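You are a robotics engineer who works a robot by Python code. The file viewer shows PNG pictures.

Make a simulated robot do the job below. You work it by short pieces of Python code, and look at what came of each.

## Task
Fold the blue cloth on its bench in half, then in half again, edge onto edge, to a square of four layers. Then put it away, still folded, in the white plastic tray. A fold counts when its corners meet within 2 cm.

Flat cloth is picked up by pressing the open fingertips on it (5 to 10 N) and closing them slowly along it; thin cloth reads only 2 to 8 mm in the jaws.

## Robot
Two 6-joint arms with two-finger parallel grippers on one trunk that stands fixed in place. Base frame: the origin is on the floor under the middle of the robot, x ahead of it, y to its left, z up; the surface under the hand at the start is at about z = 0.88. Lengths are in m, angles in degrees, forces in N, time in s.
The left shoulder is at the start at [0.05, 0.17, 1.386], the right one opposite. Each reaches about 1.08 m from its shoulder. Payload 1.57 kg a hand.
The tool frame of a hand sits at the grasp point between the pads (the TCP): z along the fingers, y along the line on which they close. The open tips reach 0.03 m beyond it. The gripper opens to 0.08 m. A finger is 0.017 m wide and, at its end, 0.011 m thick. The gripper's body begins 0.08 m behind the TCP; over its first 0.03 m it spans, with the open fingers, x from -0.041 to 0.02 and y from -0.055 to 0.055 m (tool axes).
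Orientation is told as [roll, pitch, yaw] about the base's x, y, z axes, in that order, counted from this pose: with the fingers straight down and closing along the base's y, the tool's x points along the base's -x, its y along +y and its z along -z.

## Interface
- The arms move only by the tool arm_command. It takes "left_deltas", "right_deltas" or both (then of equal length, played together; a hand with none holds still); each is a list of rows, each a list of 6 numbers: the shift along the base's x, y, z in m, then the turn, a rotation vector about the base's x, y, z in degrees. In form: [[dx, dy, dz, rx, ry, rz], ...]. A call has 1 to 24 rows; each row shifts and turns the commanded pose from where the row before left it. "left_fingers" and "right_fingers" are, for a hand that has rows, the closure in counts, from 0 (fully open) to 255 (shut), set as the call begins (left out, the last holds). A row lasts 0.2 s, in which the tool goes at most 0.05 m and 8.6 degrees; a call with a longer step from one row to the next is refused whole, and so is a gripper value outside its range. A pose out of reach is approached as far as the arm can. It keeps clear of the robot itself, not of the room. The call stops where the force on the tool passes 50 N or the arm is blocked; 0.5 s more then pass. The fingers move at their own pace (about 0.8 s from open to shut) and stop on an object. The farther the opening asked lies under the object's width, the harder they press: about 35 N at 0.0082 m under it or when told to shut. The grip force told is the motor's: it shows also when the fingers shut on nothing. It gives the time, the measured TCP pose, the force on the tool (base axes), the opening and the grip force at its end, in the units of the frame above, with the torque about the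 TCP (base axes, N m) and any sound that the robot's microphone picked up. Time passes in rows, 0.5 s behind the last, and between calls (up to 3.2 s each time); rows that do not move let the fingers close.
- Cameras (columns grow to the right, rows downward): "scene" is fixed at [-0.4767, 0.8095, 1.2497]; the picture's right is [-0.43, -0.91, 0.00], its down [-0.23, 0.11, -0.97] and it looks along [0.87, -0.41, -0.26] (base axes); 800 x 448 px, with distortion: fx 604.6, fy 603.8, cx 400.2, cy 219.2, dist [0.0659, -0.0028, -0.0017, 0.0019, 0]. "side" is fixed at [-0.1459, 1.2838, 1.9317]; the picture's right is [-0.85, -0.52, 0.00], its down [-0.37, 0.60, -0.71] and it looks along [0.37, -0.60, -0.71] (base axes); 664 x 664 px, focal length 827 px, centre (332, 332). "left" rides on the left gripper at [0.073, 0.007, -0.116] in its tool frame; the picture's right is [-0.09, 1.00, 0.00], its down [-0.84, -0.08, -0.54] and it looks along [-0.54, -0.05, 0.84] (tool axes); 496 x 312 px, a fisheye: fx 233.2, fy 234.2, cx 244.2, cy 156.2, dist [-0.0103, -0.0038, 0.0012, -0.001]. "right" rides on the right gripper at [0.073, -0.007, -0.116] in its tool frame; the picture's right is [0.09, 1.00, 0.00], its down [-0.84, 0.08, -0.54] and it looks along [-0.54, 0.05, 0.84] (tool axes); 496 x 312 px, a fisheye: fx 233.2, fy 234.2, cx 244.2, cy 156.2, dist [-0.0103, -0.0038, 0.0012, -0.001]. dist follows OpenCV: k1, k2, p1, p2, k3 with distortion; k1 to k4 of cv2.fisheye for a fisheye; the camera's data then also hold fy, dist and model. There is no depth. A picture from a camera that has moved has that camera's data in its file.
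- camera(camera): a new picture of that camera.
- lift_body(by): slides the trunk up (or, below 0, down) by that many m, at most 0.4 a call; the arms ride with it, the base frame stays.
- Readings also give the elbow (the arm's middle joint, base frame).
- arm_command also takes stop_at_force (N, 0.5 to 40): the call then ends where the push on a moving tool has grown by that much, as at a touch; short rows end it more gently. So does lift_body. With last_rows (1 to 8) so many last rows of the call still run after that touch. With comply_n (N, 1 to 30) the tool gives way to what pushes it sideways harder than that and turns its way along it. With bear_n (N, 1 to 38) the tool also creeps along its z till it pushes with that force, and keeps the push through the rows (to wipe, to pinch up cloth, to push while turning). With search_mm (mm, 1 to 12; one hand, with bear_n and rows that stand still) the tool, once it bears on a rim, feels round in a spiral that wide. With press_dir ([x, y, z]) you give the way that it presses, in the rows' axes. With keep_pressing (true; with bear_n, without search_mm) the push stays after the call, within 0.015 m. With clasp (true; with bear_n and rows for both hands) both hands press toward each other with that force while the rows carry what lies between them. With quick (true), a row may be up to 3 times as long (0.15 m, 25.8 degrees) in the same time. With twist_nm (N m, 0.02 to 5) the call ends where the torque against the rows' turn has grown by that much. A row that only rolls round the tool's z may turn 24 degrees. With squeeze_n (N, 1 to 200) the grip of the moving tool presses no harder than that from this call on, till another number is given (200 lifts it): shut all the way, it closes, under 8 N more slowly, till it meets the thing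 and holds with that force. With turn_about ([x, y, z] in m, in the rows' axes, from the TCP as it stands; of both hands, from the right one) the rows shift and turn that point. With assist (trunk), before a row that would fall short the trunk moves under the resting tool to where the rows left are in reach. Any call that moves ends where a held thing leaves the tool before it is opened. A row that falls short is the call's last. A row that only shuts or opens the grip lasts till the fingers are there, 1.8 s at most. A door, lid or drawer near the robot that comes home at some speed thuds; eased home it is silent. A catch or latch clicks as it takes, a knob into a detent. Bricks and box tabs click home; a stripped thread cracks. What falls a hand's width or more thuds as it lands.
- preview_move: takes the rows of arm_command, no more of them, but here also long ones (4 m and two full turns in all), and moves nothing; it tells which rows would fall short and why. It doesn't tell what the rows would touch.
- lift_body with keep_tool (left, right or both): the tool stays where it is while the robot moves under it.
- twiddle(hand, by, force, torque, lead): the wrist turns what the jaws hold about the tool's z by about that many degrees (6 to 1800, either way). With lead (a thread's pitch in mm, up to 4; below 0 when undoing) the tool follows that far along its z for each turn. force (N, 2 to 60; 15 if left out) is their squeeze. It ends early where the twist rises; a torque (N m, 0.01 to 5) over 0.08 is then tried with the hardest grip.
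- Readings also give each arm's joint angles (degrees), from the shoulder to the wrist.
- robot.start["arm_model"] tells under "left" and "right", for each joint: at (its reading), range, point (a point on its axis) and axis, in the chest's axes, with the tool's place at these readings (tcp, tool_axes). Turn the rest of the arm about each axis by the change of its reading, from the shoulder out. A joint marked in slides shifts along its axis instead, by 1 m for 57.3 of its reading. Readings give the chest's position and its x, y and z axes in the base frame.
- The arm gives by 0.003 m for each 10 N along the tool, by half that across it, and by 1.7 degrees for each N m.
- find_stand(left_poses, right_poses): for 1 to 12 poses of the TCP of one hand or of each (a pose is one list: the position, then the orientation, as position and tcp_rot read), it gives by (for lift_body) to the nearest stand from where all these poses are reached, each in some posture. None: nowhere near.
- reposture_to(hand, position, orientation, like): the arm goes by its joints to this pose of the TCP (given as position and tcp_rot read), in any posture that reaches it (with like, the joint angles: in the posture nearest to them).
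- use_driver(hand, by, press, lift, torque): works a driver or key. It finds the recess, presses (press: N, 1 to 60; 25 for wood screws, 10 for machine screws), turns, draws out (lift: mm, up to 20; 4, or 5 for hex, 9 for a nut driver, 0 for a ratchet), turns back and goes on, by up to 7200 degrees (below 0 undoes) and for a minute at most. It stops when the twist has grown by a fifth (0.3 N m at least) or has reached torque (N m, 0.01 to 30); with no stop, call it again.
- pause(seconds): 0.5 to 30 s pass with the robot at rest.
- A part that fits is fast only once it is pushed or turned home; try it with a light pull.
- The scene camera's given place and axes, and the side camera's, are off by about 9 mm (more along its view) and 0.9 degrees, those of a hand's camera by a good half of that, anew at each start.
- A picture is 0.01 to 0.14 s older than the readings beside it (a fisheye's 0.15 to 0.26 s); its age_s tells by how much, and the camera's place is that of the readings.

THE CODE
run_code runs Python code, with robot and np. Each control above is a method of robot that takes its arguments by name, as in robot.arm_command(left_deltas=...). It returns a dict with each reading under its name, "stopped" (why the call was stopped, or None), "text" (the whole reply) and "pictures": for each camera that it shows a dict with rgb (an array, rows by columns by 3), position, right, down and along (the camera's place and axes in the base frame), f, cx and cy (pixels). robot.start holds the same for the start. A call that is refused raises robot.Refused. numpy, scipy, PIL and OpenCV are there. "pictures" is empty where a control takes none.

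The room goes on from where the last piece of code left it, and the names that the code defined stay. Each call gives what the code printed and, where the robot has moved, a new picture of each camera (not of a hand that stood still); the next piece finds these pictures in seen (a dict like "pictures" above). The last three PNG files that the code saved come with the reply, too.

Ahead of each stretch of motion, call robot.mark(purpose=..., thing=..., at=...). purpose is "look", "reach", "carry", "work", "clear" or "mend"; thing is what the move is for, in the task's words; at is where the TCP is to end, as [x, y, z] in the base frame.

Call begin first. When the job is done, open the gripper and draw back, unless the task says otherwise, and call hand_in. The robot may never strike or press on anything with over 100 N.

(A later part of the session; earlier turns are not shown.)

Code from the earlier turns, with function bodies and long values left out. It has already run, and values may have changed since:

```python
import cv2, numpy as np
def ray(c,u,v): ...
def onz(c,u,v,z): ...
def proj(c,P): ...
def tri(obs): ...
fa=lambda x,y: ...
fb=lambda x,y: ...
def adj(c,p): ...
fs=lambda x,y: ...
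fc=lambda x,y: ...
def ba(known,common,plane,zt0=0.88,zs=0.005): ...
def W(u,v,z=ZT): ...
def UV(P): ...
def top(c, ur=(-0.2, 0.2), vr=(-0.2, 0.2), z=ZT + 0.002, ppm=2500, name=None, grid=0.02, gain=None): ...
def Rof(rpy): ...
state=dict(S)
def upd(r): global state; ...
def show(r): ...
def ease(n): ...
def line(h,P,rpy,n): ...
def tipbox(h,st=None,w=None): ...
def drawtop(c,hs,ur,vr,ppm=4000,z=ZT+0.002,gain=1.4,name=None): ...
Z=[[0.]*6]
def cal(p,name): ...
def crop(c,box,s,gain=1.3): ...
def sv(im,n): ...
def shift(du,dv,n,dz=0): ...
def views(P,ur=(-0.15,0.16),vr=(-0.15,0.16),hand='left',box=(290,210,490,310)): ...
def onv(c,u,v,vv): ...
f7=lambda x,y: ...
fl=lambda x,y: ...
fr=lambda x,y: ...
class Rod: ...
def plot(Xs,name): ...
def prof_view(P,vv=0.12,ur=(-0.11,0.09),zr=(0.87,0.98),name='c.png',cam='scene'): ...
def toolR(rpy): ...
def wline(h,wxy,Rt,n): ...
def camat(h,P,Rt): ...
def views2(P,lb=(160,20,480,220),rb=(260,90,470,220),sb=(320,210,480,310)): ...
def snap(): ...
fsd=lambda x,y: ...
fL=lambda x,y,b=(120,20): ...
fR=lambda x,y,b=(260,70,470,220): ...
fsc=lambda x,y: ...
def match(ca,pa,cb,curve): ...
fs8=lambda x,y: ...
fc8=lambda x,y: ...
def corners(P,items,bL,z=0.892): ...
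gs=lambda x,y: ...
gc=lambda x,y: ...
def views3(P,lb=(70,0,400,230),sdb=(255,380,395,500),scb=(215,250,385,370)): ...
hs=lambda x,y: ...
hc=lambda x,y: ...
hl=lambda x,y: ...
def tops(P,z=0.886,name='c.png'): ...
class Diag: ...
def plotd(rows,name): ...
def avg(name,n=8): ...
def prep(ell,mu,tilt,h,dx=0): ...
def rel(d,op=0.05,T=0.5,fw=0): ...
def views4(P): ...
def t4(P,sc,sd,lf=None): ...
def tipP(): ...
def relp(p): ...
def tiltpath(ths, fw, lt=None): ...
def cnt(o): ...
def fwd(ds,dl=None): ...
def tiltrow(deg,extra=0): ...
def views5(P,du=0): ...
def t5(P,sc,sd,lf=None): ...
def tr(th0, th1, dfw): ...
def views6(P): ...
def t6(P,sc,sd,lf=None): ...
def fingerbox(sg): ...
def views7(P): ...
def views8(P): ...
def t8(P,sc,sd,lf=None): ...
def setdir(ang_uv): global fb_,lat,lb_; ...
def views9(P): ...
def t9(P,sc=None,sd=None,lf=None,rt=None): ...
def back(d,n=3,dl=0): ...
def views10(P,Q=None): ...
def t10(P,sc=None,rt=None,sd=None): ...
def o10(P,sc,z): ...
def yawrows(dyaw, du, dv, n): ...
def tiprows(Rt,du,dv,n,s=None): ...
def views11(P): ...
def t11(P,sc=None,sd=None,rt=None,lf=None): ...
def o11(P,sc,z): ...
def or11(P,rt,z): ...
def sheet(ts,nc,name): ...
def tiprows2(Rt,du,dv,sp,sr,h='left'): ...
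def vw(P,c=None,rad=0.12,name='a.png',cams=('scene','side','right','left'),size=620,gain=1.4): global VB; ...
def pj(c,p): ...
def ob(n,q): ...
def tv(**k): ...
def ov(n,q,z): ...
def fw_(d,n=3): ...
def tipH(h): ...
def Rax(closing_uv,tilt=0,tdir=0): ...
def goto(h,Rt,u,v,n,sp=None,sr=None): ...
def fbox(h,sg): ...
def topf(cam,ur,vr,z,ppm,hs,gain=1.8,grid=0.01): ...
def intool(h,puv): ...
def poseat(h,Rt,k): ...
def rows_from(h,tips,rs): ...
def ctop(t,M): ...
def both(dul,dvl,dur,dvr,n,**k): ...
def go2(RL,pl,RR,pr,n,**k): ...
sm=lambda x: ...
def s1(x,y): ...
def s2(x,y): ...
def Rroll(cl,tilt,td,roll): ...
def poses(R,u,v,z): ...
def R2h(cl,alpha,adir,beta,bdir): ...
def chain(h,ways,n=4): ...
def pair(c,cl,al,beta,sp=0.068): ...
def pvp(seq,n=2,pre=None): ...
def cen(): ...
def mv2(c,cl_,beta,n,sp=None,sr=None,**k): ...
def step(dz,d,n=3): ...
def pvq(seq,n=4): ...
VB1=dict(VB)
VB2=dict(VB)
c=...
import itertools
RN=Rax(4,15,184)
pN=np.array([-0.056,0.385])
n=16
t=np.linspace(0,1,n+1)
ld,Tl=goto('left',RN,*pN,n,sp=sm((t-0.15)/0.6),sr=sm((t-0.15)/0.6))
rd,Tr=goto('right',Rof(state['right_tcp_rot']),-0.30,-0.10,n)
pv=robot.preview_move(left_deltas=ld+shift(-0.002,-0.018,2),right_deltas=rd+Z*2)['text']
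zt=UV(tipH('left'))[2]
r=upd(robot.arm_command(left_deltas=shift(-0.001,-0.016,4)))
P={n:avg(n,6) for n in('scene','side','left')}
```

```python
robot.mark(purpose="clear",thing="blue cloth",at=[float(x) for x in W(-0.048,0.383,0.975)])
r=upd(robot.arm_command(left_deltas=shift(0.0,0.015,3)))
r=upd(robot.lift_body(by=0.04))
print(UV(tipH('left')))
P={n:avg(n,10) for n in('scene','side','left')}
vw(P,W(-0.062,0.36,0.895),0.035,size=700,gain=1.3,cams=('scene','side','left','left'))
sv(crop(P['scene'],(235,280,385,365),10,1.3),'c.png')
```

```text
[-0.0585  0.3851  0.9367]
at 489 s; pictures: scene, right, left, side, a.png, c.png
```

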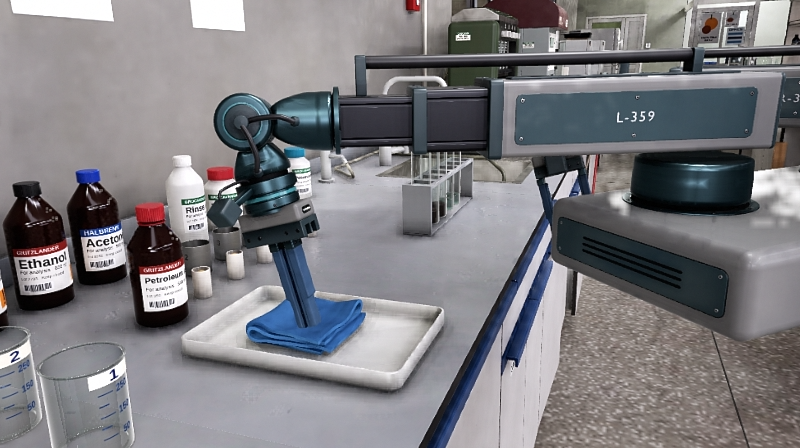

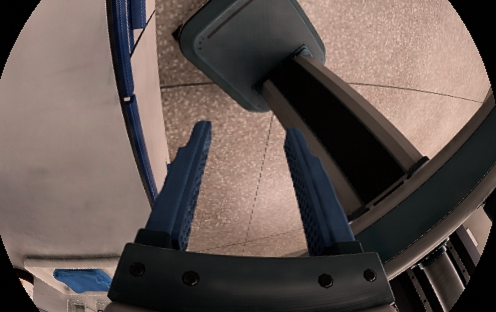

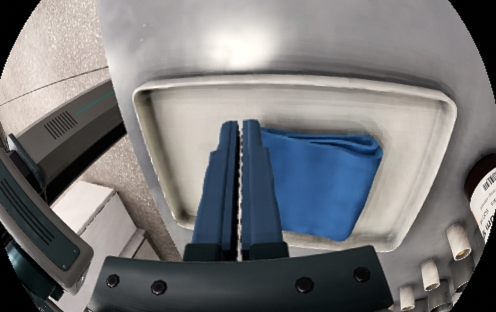

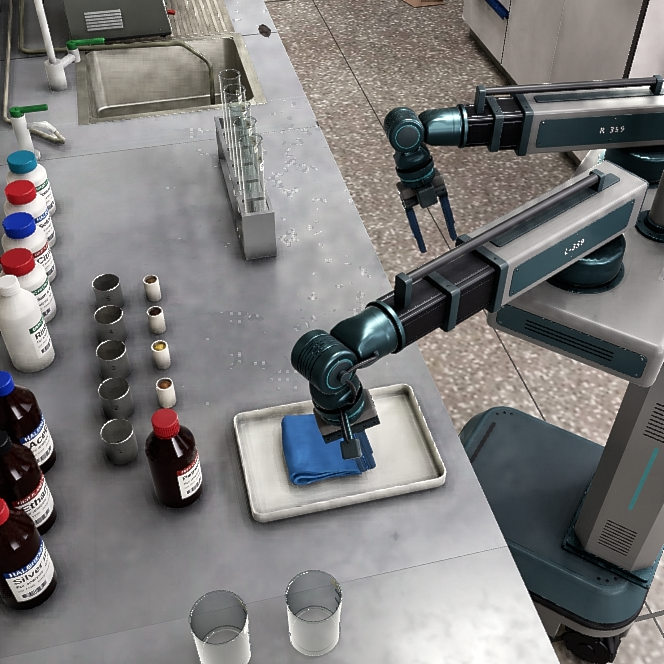

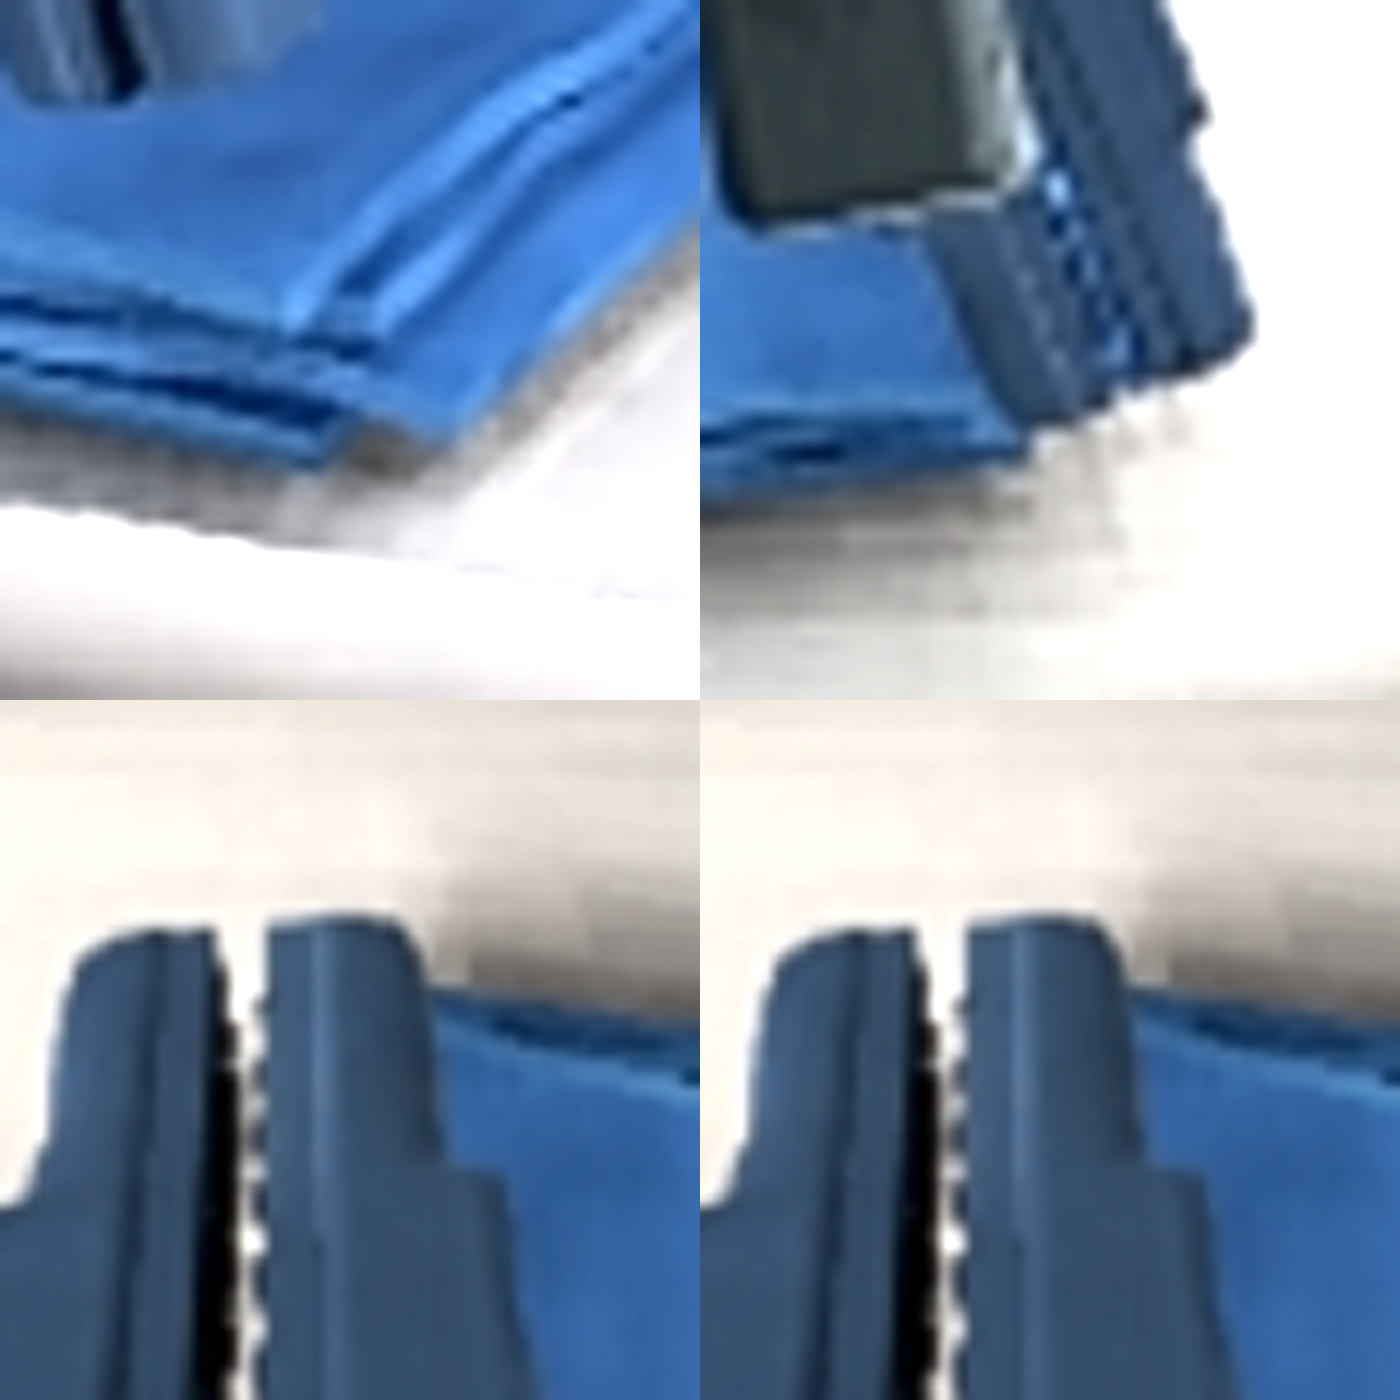

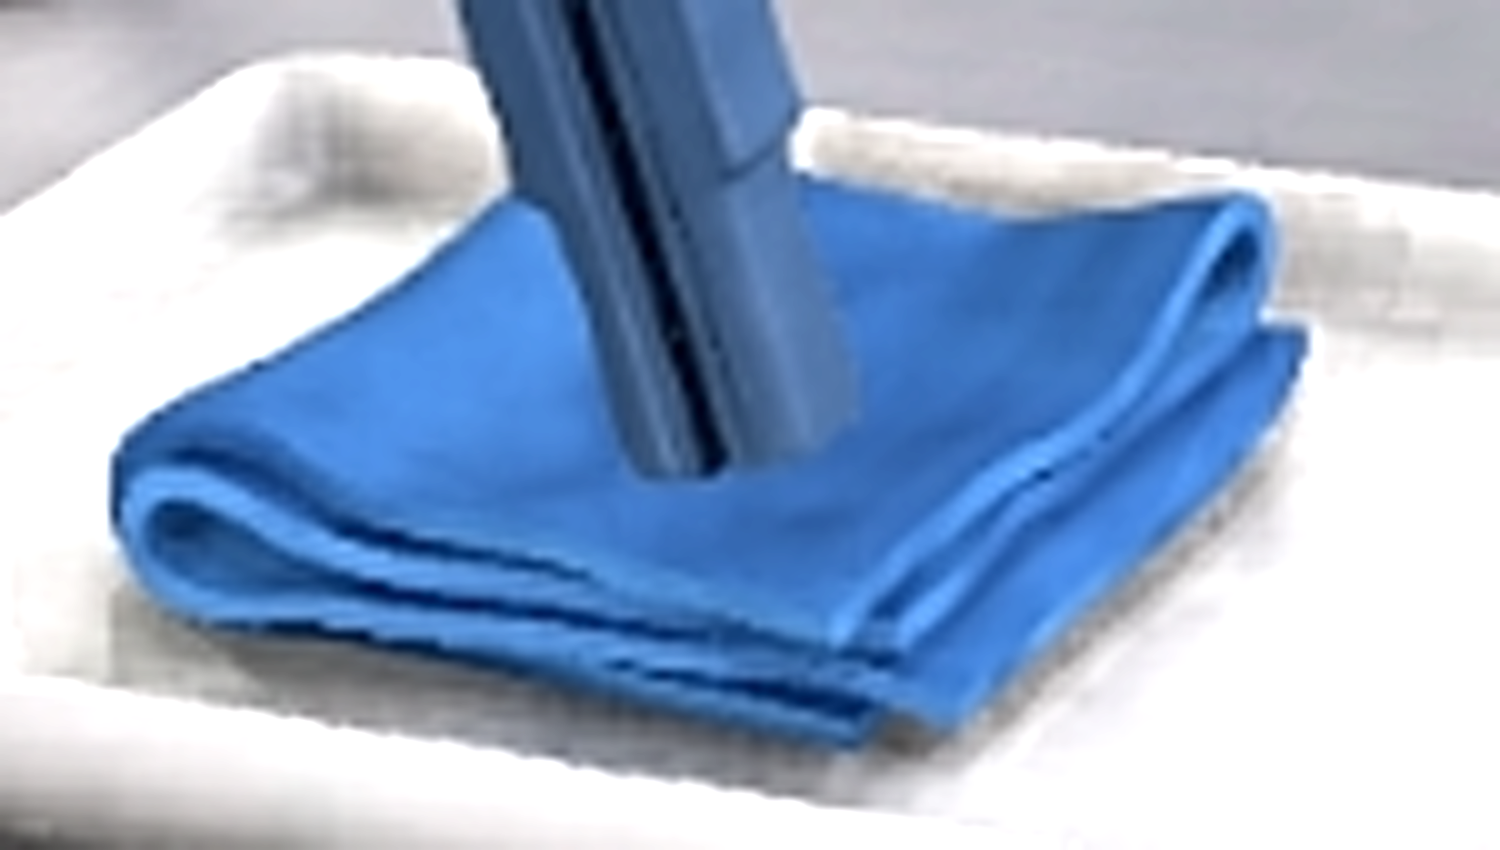

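```python
try:
    print(state.keys() if hasattr(state,'keys') else state)
except Exception as e:
    print(e)
print(tipH('left'), tipH('right'))
```

```text
dict_keys(['stopped', 'text', 'time_s', 'left_position', 'left_tcp_rot', 'left_contact_force', 'left_wrist_torque', 'left_opening', 'left_finger_force', 'left_joint angles', 'left_elbow', 'right_position', 'right_tcp_rot', 'right_contact_force', 'right_wrist_torque', 'right_opening', 'right_finger_force', 'right_joint angles', 'right_elbow', 'trunk travel left (down, up)', 'chest position', 'chest axes', 'pictures', 'arm_model', "left joints allow a turn about the tool's z of", "right joints allow a turn about the tool's z of", 'left_mean force', 'right_mean force', 'left hand out of reach, approached as far as the arm can'])
[0.1879 0.6208 0.9367] [0.3282 0.0963 0.9422]
at 489 s; pictures: none, as the robot has not moved
```

```python
t=UV(tipH('left')); print(t)
rows=goto('left',Rax(4,8,184),-0.14,0.20,10)
print(robot.preview_move(left_deltas=rows)['text'][:600])
print(state['trunk travel left (down, up)'], state['right_opening'])
```

```text
[-0.0585  0.3851  0.9367]
Traceback (most recent call last):
  File "code239", line 3, in <module>
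    print(robot.preview_move(left_deltas=rows)['text'][:600])
          ~~~~~~~~~~~~~~~~~~^^^^^^^^^^^^^^^^^^
Refused: a row must be a list of 6 entries
at 489 s; pictures: none, as the robot has not moved
```

```python
rows,T=goto('left',Rax(4,15,184),-0.12,0.22,9)
print(T)
print(robot.preview_move(left_deltas=rows)['text'][:600])
print(state['trunk travel left (down, up)'], state['right_opening'])
```

```text
[[-0.0585  0.3851  0.9367]
 [-0.0628  0.3734  0.9367]
 [-0.0689  0.3571  0.9367]
 [-0.0764  0.3369  0.9367]
 [-0.0849  0.3143  0.9367]
 [-0.0936  0.2908  0.9367]
 [-0.1021  0.2682  0.9367]
 [-0.1096  0.248   0.9366]
 [-0.1157  0.2317  0.9366]
 [-0.12    0.22    0.9366]]
every row is in reach
[-0.684, 0.286] 0.0516
at 489 s; pictures: scene, side
```

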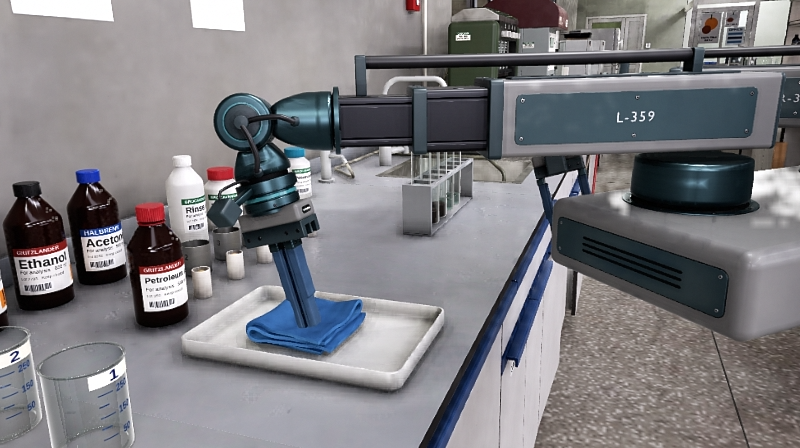

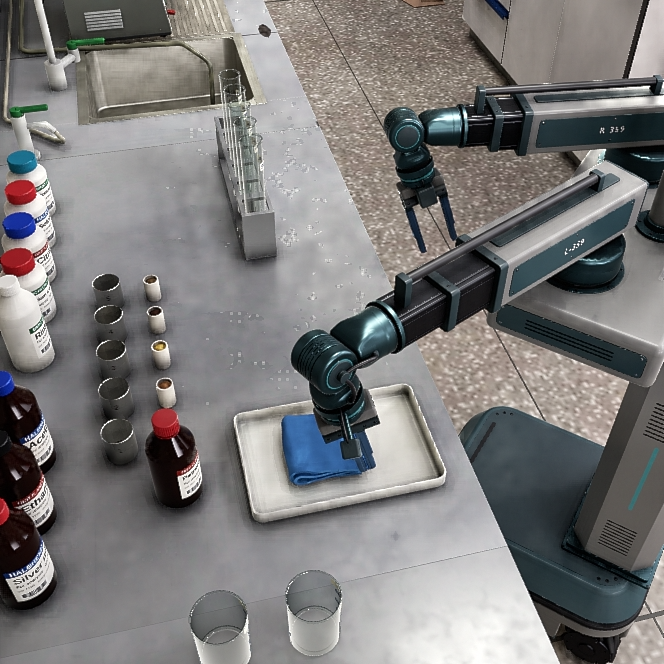

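```python
pt=W(-0.09,0.14,1.065) if W.__code__.co_argcount>=3 else None
print(pt)
robot.mark(purpose="clear",thing="blue cloth",at=[float(x) for x in pt])
r=upd(robot.lift_body(by=0.10));show(r)
rows,T=goto('left',Rax(4,15,184),-0.10,0.14,10)
pv=robot.preview_move(left_deltas=rows)['text'];print(pv[:300])
if 'every row is in reach' in pv:
    r=upd(robot.arm_command(left_deltas=rows,left_fingers=0,right_deltas=[[0,0,0,0,0,0]]*len(rows),right_fingers=0));show(r)
```

```text
[0.3263 0.4161 1.065 ]
stopped: None t 491.1 chest z 1.2791
left uvz [-0.0509  0.385   1.0644] rot [-14.8, -0.2, -44.5] F [0.2, -0.5, -0.3] T [-0.01, 0.03, 0.01] open 0.0019 gf 0.2 q [69.7, 0.0, 3.6, 3.7, -6.0, -103.5, -114.9]
right uvz [-0.2922 -0.106   1.0718] rot [17.3, -9.8, 132.7] F [0.4, 0.3, -0.1] T [0.0, -0.01, 0.02] open 0.0516 gf 0.0 q [-38.4, 0.0, 1.6, 1.7, 8.5, -107.8, -94.4]
every row is in reach
stopped: None t 493.9 chest z 1.2781
left uvz [-0.094   0.1395  1.0652] rot [-14.9, -0.2, -44.5] F [-0.2, 0.3, 0.8] T [0.01, 0.03, -0.02] open 0.08 gf 0.2 q [42.1, 0.0, 0.6, 0.7, 1.0, -104.8, -86.5]
right uvz [-0.292  -0.1062  1.0716] rot [17.3, -9.8, 132.6] F [-0.8, 0.2, 0.3] T [0.02, 0.01, -0.01] open 0.0802 gf 0.1 q [-38.5, 0.0, 1.7, 1.7, 8.5, -107.8, -94.3]
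at 494 s; pictures: scene, right, left, side
```

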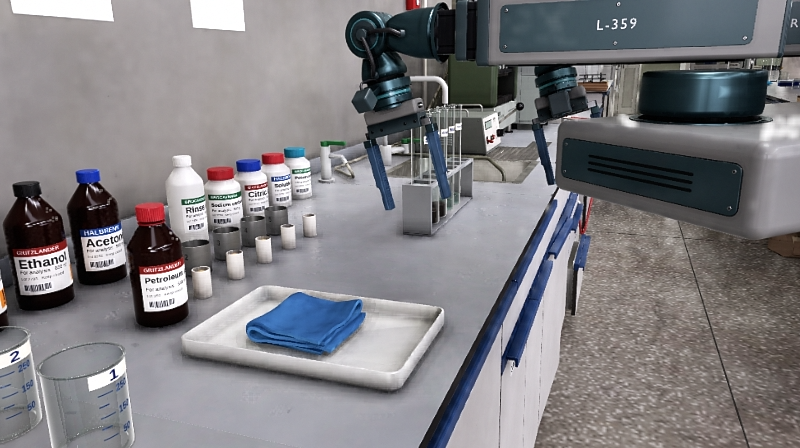

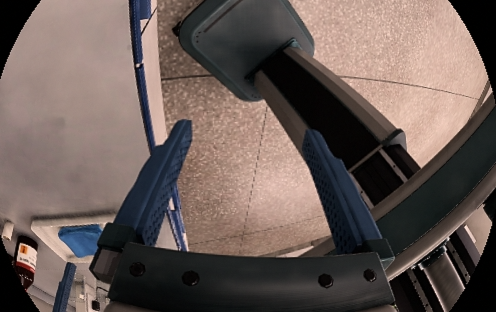

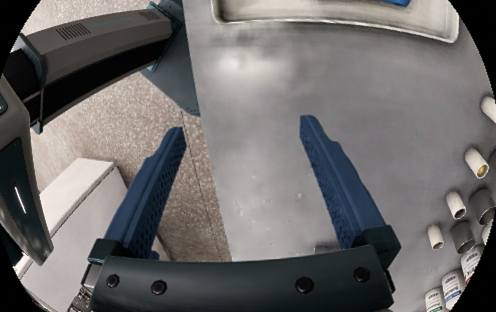

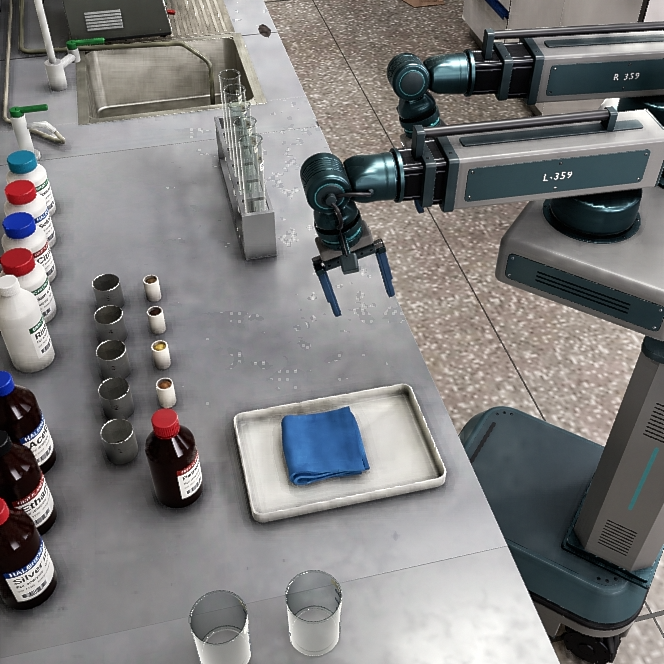

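```python
P={'scene':avg('scene',6),'side':avg('side',6)}
vw(P,W(-0.01,0.31,0.89),0.11,cams=('scene','side'),size=700,gain=1.2)
```

```text
at 494 s; pictures: a.png
```

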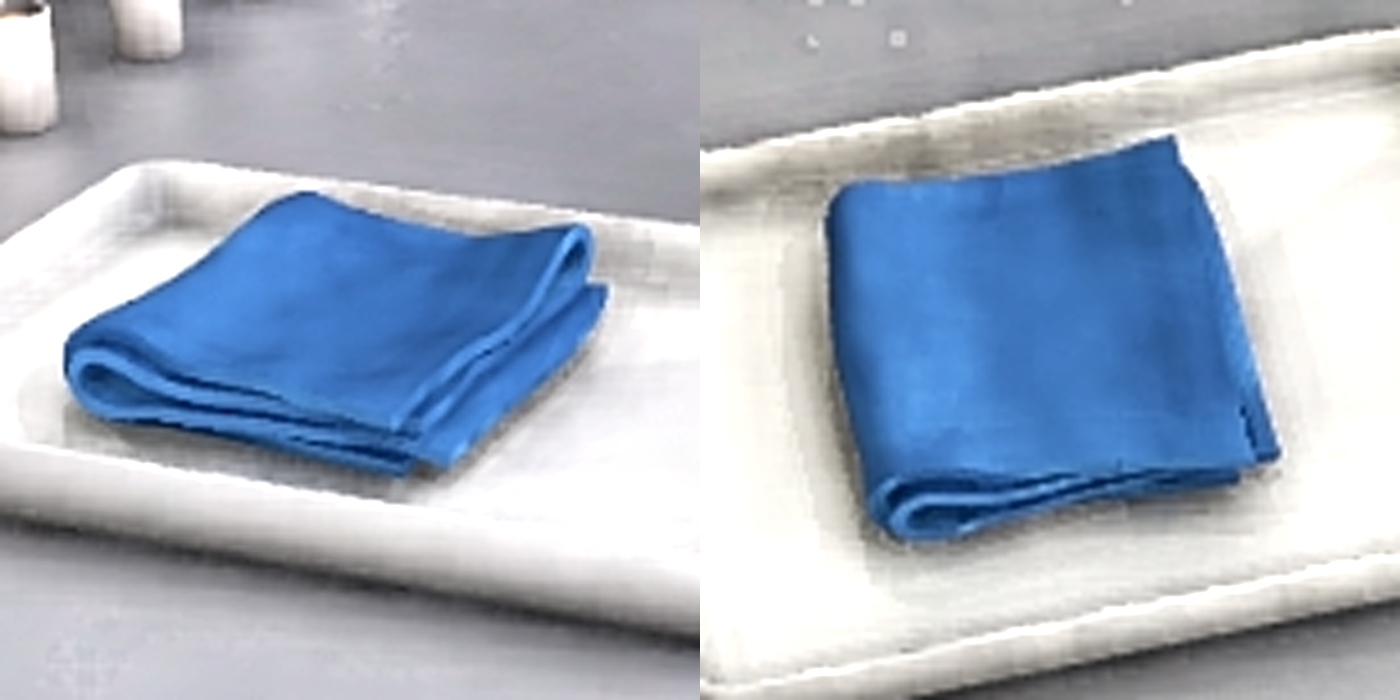

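Request:
hand_in()

```text
Handed in.
```

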